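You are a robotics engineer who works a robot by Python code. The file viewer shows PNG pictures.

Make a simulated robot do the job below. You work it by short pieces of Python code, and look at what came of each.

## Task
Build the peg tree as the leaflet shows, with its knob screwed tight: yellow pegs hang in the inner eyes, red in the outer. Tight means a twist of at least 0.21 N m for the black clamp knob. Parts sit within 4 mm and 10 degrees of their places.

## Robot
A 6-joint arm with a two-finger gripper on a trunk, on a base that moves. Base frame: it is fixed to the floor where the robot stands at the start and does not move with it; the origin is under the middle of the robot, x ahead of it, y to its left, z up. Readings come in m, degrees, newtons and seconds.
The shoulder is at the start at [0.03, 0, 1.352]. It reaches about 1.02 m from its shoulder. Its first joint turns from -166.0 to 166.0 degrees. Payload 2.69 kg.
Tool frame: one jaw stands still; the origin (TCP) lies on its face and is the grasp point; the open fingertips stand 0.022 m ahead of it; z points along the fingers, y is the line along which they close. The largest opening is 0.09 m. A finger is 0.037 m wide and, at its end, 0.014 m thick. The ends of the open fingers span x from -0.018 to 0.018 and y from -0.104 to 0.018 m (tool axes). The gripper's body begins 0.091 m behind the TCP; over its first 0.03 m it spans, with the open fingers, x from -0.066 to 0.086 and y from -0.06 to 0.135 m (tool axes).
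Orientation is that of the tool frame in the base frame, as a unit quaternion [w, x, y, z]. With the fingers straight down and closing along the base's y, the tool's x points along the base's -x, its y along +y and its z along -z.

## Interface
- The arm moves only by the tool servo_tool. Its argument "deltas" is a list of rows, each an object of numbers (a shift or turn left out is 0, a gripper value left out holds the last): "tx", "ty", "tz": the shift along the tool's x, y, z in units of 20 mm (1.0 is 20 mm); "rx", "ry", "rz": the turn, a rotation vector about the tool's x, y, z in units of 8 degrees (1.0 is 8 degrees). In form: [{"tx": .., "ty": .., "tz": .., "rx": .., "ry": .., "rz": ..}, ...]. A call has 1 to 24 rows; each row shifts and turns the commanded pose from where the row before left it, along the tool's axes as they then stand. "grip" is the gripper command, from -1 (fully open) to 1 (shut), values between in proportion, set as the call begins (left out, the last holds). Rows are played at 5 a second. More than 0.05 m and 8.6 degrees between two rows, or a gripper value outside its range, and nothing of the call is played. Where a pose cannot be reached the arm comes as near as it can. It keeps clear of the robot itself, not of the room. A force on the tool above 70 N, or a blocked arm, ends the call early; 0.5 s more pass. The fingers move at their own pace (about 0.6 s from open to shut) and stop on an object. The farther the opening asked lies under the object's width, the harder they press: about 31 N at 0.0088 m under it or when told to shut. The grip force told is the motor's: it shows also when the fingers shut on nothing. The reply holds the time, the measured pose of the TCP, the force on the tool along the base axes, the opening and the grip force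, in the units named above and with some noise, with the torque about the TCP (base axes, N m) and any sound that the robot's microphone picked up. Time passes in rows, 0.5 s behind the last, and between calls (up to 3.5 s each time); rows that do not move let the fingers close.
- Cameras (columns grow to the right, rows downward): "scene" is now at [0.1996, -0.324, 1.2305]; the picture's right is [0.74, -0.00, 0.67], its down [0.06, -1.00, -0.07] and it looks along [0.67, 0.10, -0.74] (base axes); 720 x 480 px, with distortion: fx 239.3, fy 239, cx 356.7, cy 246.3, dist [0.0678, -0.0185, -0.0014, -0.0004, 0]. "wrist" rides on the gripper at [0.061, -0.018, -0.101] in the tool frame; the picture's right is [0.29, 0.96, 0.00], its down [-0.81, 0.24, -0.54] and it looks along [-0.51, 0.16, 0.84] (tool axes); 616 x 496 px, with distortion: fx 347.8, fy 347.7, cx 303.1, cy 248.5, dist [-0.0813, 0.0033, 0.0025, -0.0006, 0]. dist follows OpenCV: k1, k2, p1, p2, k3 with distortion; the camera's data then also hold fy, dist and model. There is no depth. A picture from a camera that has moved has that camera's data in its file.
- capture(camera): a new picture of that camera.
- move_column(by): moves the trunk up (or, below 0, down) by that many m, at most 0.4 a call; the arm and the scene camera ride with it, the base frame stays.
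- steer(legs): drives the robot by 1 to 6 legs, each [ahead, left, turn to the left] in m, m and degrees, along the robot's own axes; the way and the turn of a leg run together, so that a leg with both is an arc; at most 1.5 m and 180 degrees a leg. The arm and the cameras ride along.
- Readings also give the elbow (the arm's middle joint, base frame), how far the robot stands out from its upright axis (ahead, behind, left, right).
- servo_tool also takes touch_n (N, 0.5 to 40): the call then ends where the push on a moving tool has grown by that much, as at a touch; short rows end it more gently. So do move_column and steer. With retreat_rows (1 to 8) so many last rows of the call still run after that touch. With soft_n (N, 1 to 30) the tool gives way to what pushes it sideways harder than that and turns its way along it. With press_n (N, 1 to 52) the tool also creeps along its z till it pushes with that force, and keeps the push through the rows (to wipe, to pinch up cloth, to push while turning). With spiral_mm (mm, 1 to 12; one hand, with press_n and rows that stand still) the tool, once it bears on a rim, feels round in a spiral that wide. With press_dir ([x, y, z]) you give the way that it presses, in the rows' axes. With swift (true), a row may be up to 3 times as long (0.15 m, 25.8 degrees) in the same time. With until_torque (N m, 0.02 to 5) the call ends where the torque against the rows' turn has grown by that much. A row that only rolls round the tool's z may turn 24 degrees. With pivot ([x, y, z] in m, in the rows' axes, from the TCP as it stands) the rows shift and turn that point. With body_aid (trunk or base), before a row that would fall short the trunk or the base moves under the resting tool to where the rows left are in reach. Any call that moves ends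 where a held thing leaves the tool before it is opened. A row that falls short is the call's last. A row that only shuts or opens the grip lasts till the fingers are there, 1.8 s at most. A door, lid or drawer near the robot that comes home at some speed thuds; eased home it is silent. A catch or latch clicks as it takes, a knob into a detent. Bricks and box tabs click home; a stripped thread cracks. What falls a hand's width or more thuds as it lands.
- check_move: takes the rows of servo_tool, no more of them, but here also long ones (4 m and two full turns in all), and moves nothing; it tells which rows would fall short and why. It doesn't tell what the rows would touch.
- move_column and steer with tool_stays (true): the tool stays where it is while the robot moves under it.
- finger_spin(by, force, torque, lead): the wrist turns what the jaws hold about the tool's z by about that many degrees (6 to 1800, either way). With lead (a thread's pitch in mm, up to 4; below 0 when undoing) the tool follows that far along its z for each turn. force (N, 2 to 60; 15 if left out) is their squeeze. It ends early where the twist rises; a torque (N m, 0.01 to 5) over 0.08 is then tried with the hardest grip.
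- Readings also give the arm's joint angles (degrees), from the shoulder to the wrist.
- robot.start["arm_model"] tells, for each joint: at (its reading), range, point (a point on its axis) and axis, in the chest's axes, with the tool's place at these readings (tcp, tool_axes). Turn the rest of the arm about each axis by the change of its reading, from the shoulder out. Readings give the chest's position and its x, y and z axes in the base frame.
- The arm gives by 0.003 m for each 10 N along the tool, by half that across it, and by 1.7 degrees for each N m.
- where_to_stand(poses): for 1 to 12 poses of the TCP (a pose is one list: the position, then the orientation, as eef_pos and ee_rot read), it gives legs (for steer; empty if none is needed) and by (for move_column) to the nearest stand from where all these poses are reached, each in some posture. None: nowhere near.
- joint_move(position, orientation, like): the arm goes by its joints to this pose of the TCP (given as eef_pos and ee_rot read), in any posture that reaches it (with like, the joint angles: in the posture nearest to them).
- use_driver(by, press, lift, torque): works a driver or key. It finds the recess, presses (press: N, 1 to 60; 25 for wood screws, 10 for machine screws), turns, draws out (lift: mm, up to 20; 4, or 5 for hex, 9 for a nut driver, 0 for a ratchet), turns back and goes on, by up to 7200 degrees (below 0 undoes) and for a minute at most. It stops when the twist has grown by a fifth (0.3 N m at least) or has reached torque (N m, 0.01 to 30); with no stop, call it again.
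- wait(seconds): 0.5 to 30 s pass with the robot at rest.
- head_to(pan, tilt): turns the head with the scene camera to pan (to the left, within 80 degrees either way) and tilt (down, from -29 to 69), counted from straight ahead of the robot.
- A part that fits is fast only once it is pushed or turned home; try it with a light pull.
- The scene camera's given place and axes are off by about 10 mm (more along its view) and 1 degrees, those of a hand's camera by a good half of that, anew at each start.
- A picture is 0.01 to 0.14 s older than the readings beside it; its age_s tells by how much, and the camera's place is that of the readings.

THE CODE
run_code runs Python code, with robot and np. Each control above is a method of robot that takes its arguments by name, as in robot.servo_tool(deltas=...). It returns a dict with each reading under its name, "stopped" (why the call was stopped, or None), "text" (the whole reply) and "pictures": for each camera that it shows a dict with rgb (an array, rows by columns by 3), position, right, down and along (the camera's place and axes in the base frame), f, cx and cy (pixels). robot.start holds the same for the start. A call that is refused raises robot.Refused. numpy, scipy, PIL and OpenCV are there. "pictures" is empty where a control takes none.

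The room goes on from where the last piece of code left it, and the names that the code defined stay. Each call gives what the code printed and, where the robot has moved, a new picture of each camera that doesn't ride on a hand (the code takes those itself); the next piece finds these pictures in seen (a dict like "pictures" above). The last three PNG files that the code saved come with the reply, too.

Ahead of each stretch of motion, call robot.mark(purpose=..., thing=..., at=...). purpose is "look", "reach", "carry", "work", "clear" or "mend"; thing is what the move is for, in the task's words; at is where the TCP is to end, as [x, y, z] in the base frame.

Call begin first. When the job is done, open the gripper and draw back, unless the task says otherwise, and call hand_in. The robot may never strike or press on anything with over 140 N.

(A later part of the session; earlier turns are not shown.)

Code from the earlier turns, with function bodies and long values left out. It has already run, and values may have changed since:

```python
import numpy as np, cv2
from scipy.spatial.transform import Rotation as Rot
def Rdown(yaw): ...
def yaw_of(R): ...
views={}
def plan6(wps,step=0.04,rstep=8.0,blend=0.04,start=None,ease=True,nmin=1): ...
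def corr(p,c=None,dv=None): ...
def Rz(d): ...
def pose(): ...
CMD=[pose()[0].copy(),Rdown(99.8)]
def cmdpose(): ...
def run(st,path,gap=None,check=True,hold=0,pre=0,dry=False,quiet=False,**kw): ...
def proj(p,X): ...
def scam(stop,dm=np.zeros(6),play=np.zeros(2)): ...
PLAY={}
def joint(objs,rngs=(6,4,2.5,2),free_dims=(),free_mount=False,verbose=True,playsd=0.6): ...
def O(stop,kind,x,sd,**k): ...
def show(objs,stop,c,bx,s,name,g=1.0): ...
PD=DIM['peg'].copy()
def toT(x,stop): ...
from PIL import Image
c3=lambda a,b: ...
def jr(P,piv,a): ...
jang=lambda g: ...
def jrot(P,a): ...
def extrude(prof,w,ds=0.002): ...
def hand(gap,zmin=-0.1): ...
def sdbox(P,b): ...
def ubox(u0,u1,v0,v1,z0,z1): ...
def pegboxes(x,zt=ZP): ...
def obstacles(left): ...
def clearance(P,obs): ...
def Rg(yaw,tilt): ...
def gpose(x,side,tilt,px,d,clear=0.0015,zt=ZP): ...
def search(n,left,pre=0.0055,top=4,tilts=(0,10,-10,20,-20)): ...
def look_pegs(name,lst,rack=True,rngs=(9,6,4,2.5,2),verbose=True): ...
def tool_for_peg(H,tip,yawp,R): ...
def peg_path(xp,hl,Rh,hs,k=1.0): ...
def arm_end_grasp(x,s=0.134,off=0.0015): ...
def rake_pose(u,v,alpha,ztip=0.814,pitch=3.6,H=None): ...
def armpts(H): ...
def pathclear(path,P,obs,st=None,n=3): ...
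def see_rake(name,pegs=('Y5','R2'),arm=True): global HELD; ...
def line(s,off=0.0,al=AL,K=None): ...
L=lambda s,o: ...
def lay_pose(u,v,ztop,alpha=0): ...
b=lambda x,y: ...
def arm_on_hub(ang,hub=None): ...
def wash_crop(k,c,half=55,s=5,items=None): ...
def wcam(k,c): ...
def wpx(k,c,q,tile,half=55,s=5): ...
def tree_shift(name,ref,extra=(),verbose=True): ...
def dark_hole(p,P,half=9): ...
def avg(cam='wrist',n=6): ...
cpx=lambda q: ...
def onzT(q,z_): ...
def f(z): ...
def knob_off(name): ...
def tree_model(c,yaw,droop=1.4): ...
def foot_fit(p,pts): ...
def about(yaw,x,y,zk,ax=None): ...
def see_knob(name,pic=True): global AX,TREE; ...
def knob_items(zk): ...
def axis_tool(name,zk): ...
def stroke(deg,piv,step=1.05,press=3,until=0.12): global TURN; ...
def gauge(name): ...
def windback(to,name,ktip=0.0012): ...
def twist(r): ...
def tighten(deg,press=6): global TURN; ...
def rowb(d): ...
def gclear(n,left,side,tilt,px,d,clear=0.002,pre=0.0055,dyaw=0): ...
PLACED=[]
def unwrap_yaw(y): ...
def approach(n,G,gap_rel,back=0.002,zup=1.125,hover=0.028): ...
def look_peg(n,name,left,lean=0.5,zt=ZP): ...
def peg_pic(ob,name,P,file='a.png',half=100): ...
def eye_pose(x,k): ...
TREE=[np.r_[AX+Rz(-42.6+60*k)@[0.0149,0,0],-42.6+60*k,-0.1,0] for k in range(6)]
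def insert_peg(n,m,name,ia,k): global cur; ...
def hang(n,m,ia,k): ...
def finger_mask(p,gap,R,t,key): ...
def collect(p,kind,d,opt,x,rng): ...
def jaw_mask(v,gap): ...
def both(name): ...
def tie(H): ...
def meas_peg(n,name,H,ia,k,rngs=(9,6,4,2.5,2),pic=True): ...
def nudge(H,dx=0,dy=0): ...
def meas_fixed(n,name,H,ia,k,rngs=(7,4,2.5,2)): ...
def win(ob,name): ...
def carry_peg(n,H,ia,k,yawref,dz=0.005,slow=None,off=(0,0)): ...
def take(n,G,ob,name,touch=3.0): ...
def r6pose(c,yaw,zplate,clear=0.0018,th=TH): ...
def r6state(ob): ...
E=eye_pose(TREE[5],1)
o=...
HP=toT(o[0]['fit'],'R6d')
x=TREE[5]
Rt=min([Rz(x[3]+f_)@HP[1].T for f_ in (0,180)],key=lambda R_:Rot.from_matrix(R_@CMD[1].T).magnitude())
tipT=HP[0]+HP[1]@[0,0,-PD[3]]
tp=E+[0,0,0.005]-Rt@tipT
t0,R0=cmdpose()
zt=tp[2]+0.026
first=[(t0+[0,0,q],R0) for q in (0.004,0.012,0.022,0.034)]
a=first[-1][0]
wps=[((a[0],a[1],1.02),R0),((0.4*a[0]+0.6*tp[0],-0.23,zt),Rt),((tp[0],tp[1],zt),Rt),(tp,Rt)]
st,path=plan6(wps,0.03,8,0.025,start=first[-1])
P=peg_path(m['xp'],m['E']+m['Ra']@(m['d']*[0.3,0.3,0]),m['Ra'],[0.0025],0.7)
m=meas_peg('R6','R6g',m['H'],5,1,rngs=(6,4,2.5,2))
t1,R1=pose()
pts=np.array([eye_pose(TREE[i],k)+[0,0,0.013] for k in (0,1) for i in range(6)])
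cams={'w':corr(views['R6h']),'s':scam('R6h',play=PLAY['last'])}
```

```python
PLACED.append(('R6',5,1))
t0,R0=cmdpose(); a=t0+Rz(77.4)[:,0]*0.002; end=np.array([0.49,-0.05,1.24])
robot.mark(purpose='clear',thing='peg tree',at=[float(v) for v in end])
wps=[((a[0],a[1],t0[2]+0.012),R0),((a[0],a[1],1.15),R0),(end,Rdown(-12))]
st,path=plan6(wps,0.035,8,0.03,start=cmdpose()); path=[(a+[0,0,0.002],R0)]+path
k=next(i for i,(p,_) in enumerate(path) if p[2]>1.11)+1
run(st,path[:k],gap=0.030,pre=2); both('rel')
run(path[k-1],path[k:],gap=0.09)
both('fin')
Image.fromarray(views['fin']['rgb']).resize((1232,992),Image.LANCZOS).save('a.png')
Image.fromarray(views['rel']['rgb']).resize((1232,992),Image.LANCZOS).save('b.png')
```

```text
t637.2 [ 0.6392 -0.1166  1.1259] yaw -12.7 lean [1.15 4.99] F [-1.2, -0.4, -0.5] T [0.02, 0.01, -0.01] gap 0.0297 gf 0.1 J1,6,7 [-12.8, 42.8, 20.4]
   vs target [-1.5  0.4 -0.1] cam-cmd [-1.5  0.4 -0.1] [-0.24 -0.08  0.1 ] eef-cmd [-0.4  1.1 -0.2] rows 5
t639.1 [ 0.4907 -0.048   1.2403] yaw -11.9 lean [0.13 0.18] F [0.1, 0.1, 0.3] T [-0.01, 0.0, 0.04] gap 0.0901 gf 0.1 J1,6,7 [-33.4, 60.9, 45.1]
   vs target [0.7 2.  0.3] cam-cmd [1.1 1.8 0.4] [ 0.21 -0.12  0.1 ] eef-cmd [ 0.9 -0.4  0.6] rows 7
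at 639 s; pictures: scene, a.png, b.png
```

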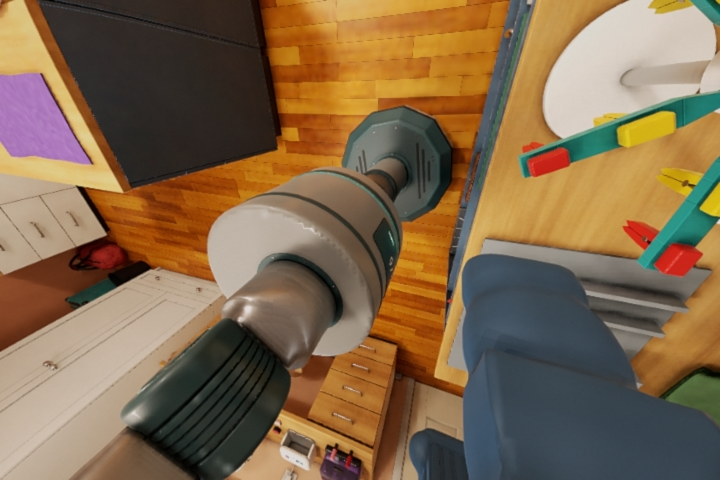

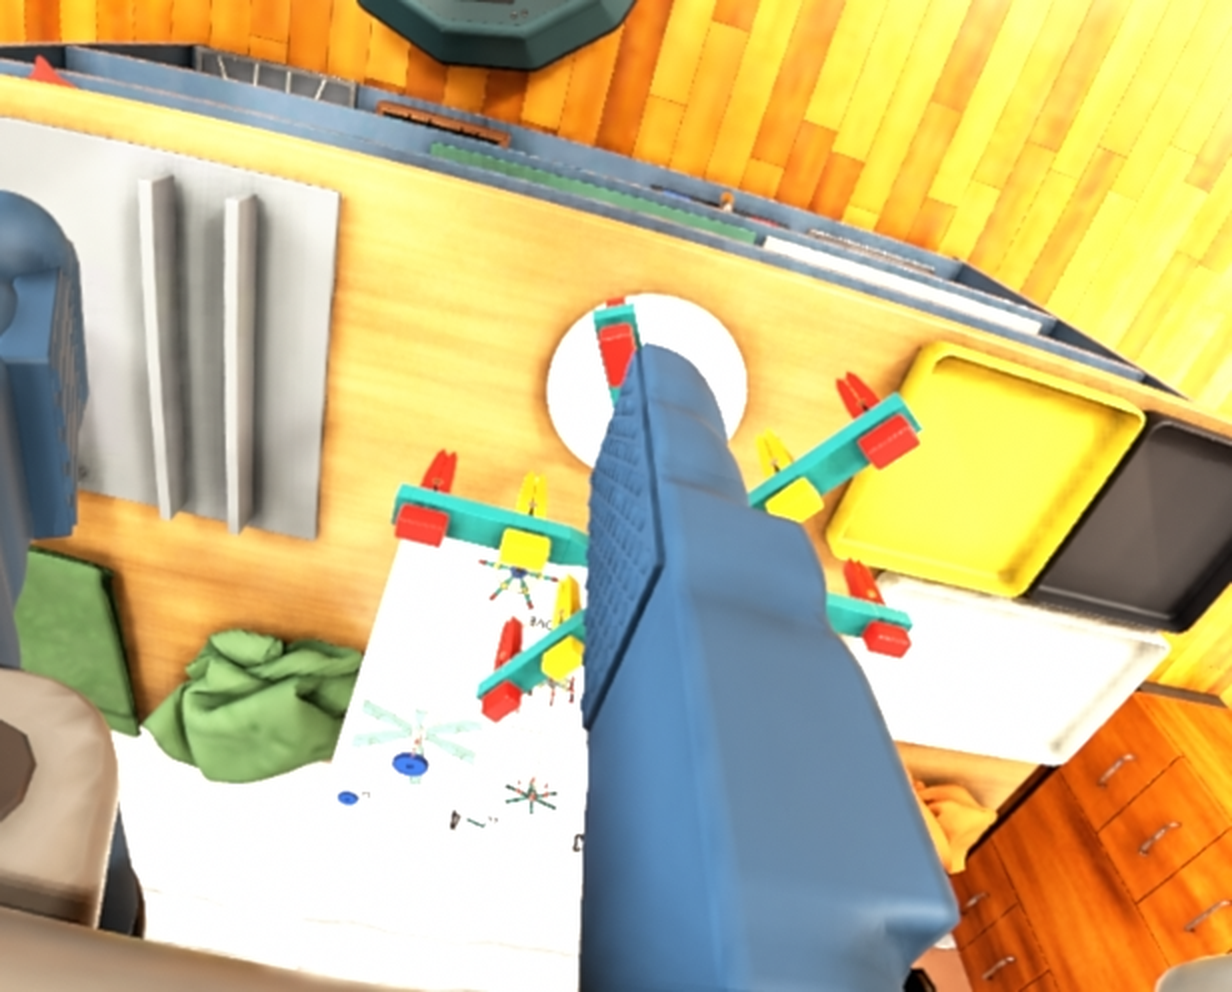

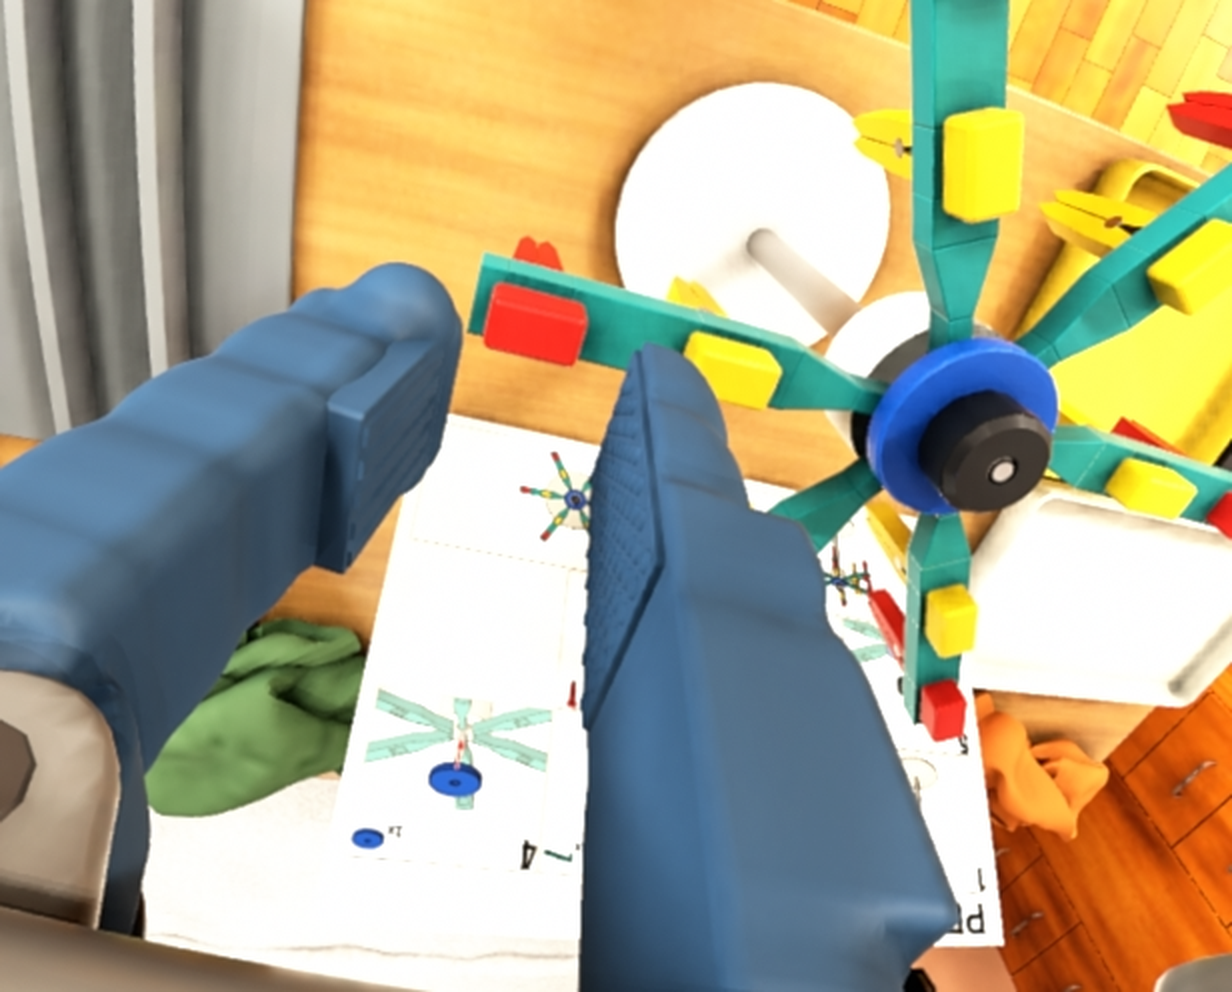

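```python
def check(name,items,arms):
    ob=[O(name,'arm',TREE[i],[.003,.003,.0015,0.7,0.3,0.3],name='A%d'%i) for i in arms]
    for i,k in items:
        ob.append(O(name,'peg',np.r_[eye_pose(TREE[i],k)+[0,0,PD[2]],TREE[i][3],0,0],[.003,.003,.003,3,3,3],opt='yr'[k],name='%s%d'%('yr'[k],i)))
    joint(ob,rngs=(8,5,3,2),verbose=False); F={o['name']:o for o in ob}
    for i,k in items:
        o=F['%s%d'%('yr'[k],i)]; xa=F['A%d'%i]['fit'] if 'A%d'%i in F else TREE[i]
        d=Rz(xa[3]).T@(o['fit'][:3]-eye_pose(xa,k)-[0,0,PD[2]]); print(name,o['name'],(d*1000).round(1),(o['fit'][3:]-[xa[3],0,0]).round(1),o['q'])
    for i in arms: print('   arm',i,((F['A%d'%i]['fit'][:3]-TREE[i][:3])*1000).round(1),(F['A%d'%i]['fit'][3:]-TREE[i][3:]).round(1))
    return ob
o1=check('rel',[(5,1),(5,0),(4,0),(4,1),(3,0),(1,0),(1,1),(2,0)],[5,4,3,1,2])
o2=check('fin',[(5,1),(5,0),(0,1),(0,0),(3,1),(3,0),(4,1),(4,0),(2,1)],[5,0,3,4,2])
Image.fromarray(show(o1,'rel','w',(200,0,616,400),2.5,None,0.8)).save('a.png')
Image.fromarray(show(o2,'fin','w',(170,130,480,380),3.5,None,0.8)).save('b.png')
print(list(views.keys())[:12])
```

```text
rel r5 [-0.4  0.2  0.6] [-0.  -0.4  0.3] [('w', 58, 0.42), ('s', 9, 0.3)]
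rel y5 [-0.1 -0.6  0.9] [ 0.6 -0.3  0.3] [('w', 47, 0.29), ('s', 59, 0.55)]
rel y4 [-0.4  0.4  0.3] [ 1.1 -0.2 -0.2] [('w', 79, 0.39), ('s', 60, 0.85)]
rel r4 [-0.   0.7  0.7] [-0.9 -0.1 -0.1] [('s', 50, 0.27)]
rel y3 [1.6 2.6 2.8] [ 0.4 -0.9 -0.3] [('w', 27, 0.27)]
rel y1 [ 1.6 -1.2  1.7] [1.  0.7 0.1] [('w', 56, 0.26)]
rel r1 [ 2.1 -0.9  1.4] [ 1.6 -0.3  0.3] [('w', 49, 0.32)]
rel y2 [2.3 1.  1.3] [ 1.  -0.8 -0.2] [('w', 39, 0.3)]
   arm 5 [-0.7  0.4  0.3] [-0.1 -0.   0. ]
   arm 4 [-0.8  0.6  0.5] [-0.5 -0.1 -0. ]
   arm 3 [ 2.2  0.8 -1.9] [-0.9 -0.  -0. ]
   arm 1 [-2.   0.9 -1.1] [0.3 0.1 0. ]
   arm 2 [-0.7 -1.4 -0.6] [ 0.4 -0.  -0. ]
fin r5 [4.2 0.7 0.1] [ 0.4 -0.3  0.5] [('w', 36, 0.3), ('s', 63, 0.2)]
fin y5 [ 4.7 -0.3  0.9] [-0.7  0.1  0.4] [('w', 36, 0.37), ('s', 40, 0.31)]
fin r0 [3.  1.9 0.4] [ 0.3 -0.4  1.1] [('w', 36, 0.31)]
fin y0 [3.7 1.2 0.4] [1.1 0.2 1.7] [('w', 36, 0.27)]
fin r3 [-4.3  0.3  0. ] [-0.1 -0.8 -1.1] [('w', 41, 0.21)]
fin y3 [-3.5 -0.4 -0.6] [ 0.   0.7 -0.8] [('w', 25, 0.25), ('s', 15, 0.25)]
fin r4 [-2.6  0.8 -0.1] [ 1.  -0.4 -0.2] [('w', 28, 1.06), ('s', 41, 0.4)]
fin y4 [-2.8 -0.2  1.5] [ 0.7 -0.2  0.5] [('s', 55, 0.2)]
fin r2 [ 3.1 -0.5  0.5] [-0.6 -0.7 -0.3] [('w', 35, 0.31)]
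   arm 5 [ 0.6  5.4 -0.3] [-0.2  0.1  0.1]
   arm 0 [-3.5  2.1 -1. ] [0.2 0.  0. ]
   arm 3 [-3.   4.   1.2] [-0.5 -0.1 -0. ]
   arm 4 [-2.9  0.7 -0.5] [-0.7  0.2  0. ]
   arm 2 [-1.3 -1.6 -0.6] [ 0.2  0.1 -0. ]
['W1', 'A1', 'S0', 'S1', 'W0', 'sA1', 'sA1b', 'A1b', 'A2', 'sA2', 'B1', 'sB1']
at 639 s; pictures: a.png, b.png
```

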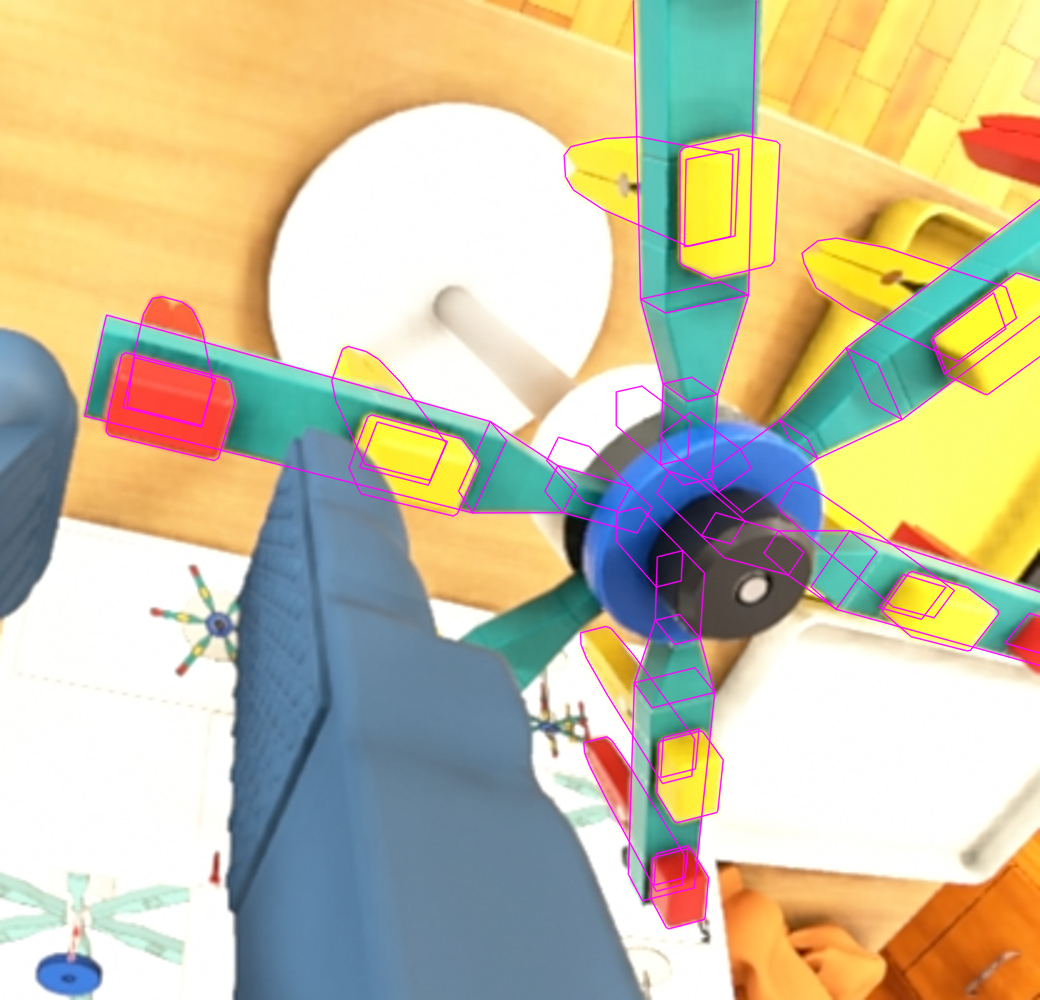

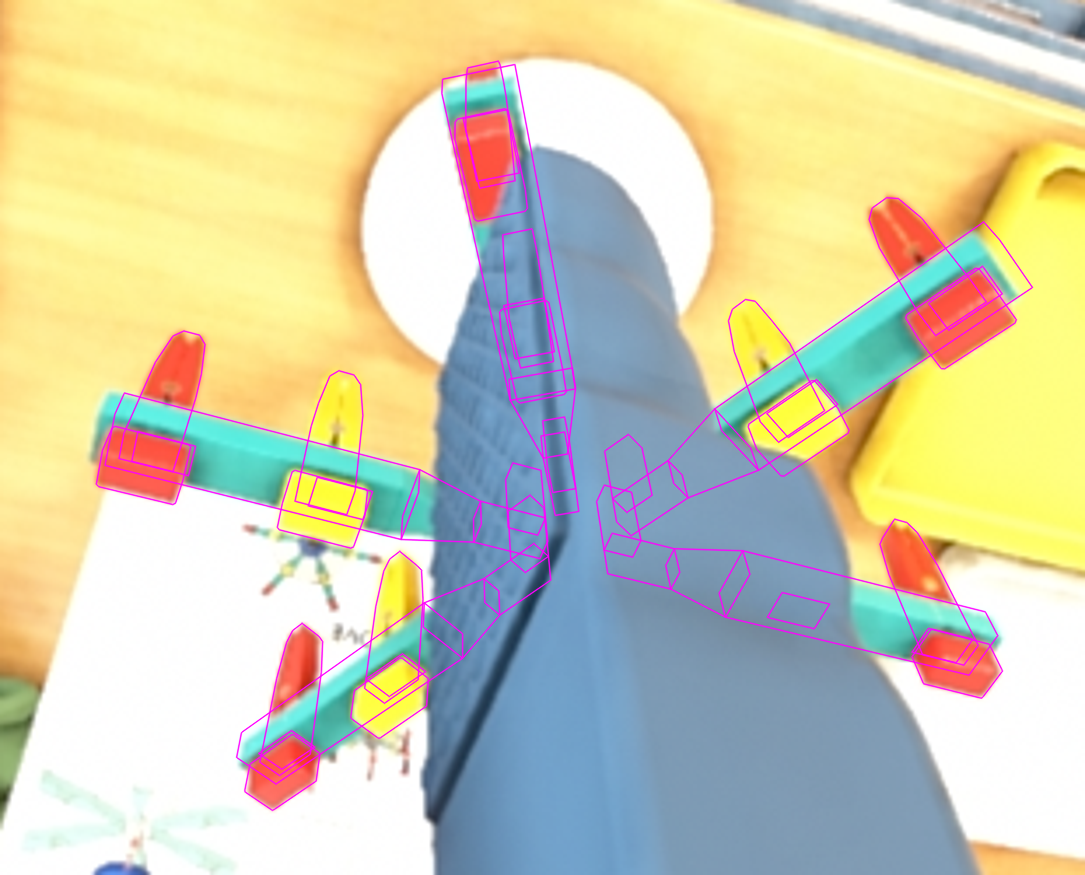

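```python
for nm,oo in (('rel',o1),('fin',o2)):
    D={o['name']:(o['fit'][:3]-eye_pose(TREE[int(o['name'][1])],'yr'.index(o['name'][0]))-[0,0,PD[2]])*1000 for o in oo if o['name'][0] in 'yr'}
    mu=np.median(list(D.values()),0); print(nm,'common',mu.round(1),{k:(v-mu).round(1).tolist() for k,v in D.items()})
ims=[]
for k in ('S0','S1','W0','W1','A1','sA1'):
    im=Image.fromarray(views[k]['rgb']).resize((660,460)); ims.append(np.array(im))
Image.fromarray(np.vstack([np.hstack(ims[:3]),np.hstack(ims[3:])])).save('a.png')
```

```text
rel common [-0.5  0.8  0.9] {'r5': [-0.0, -0.1, 0.0], 'y5': [-0.9, -0.2, 0.3], 'y4': [0.0, 0.0, -0.0], 'r4': [-0.4, 0.1, 0.5], 'y3': [0.4, -0.0, 0.1], 'y1': [0.2, -0.3, -0.3], 'r1': [0.6, 0.4, -0.8], 'y2': [-1.2, 0.4, -0.2]}
fin common [-0.1  1.6 -0.2] {'r5': [0.0, -0.4, -0.0], 'y5': [-0.9, -0.7, 0.8], 'r0': [0.4, 0.1, -0.4], 'y0': [0.3, -1.0, -0.3], 'r3': [0.8, 0.0, 1.6], 'y3': [0.3, 0.7, 0.9], 'r4': [-0.5, 0.4, -0.8], 'y4': [-0.4, 0.7, 1.0], 'r2': [-0.4, -0.2, 0.0]}
at 639 s; pictures: a.png
```

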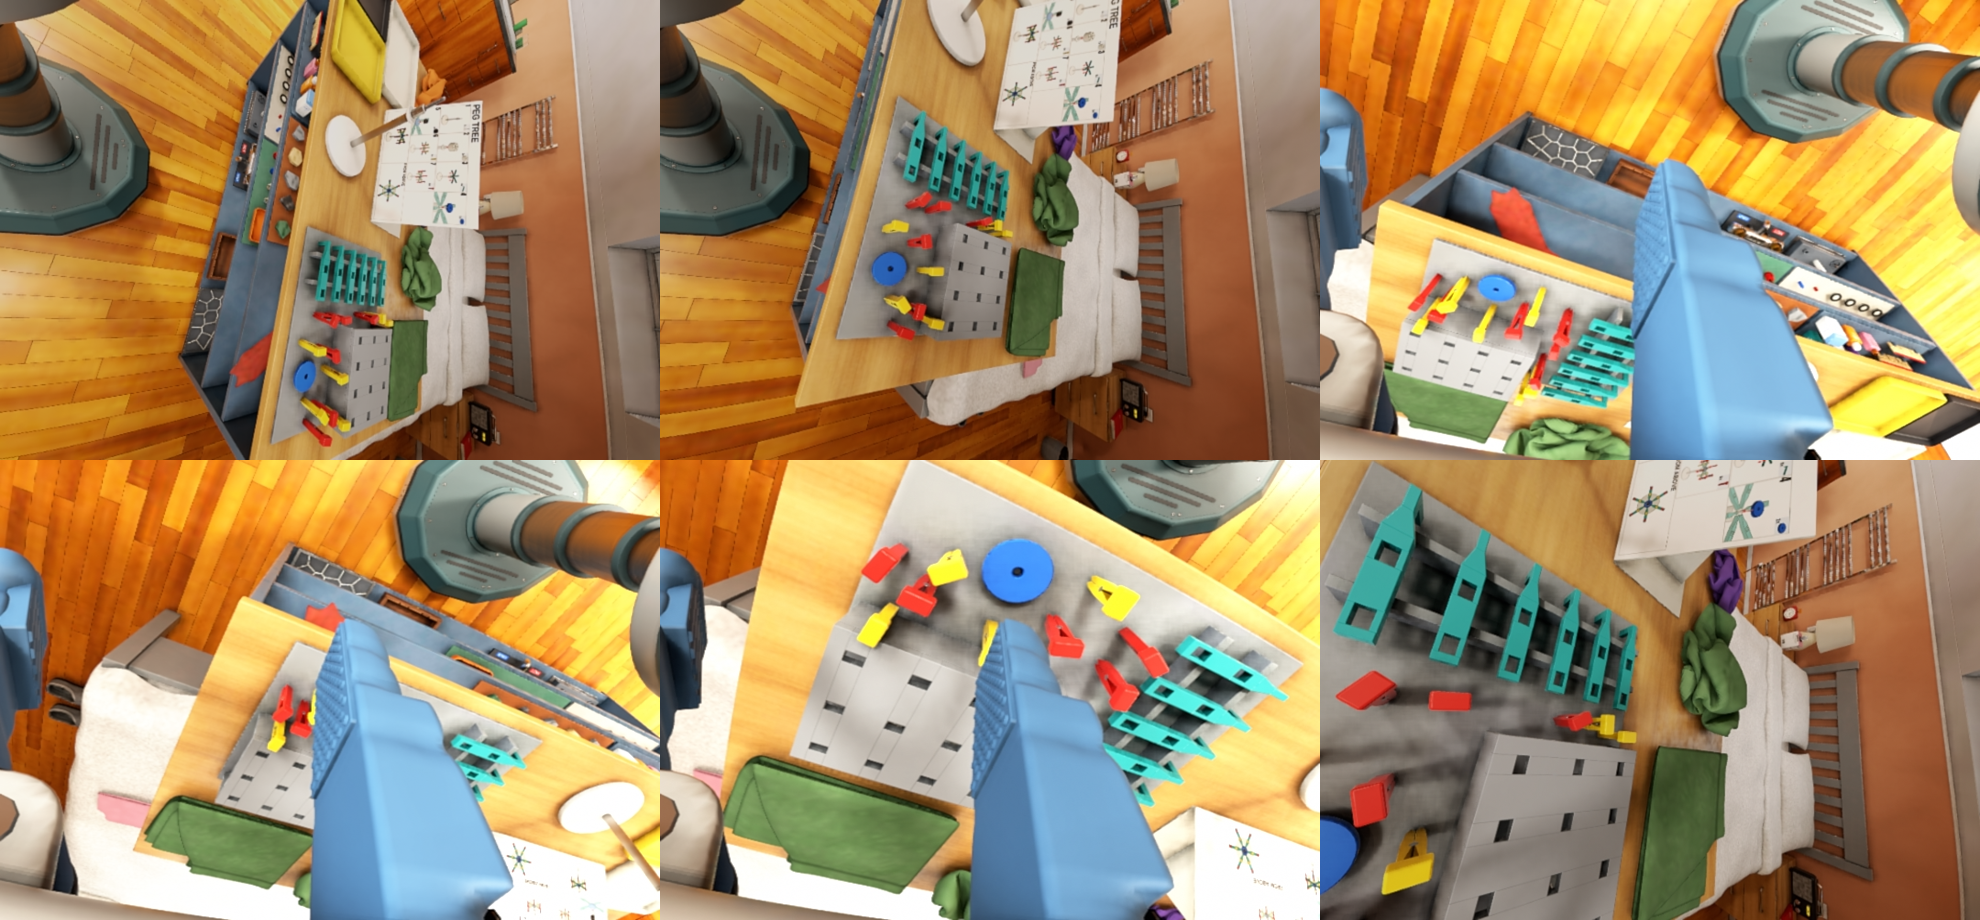

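Request:
hand_in()

```text
Handed in.
```

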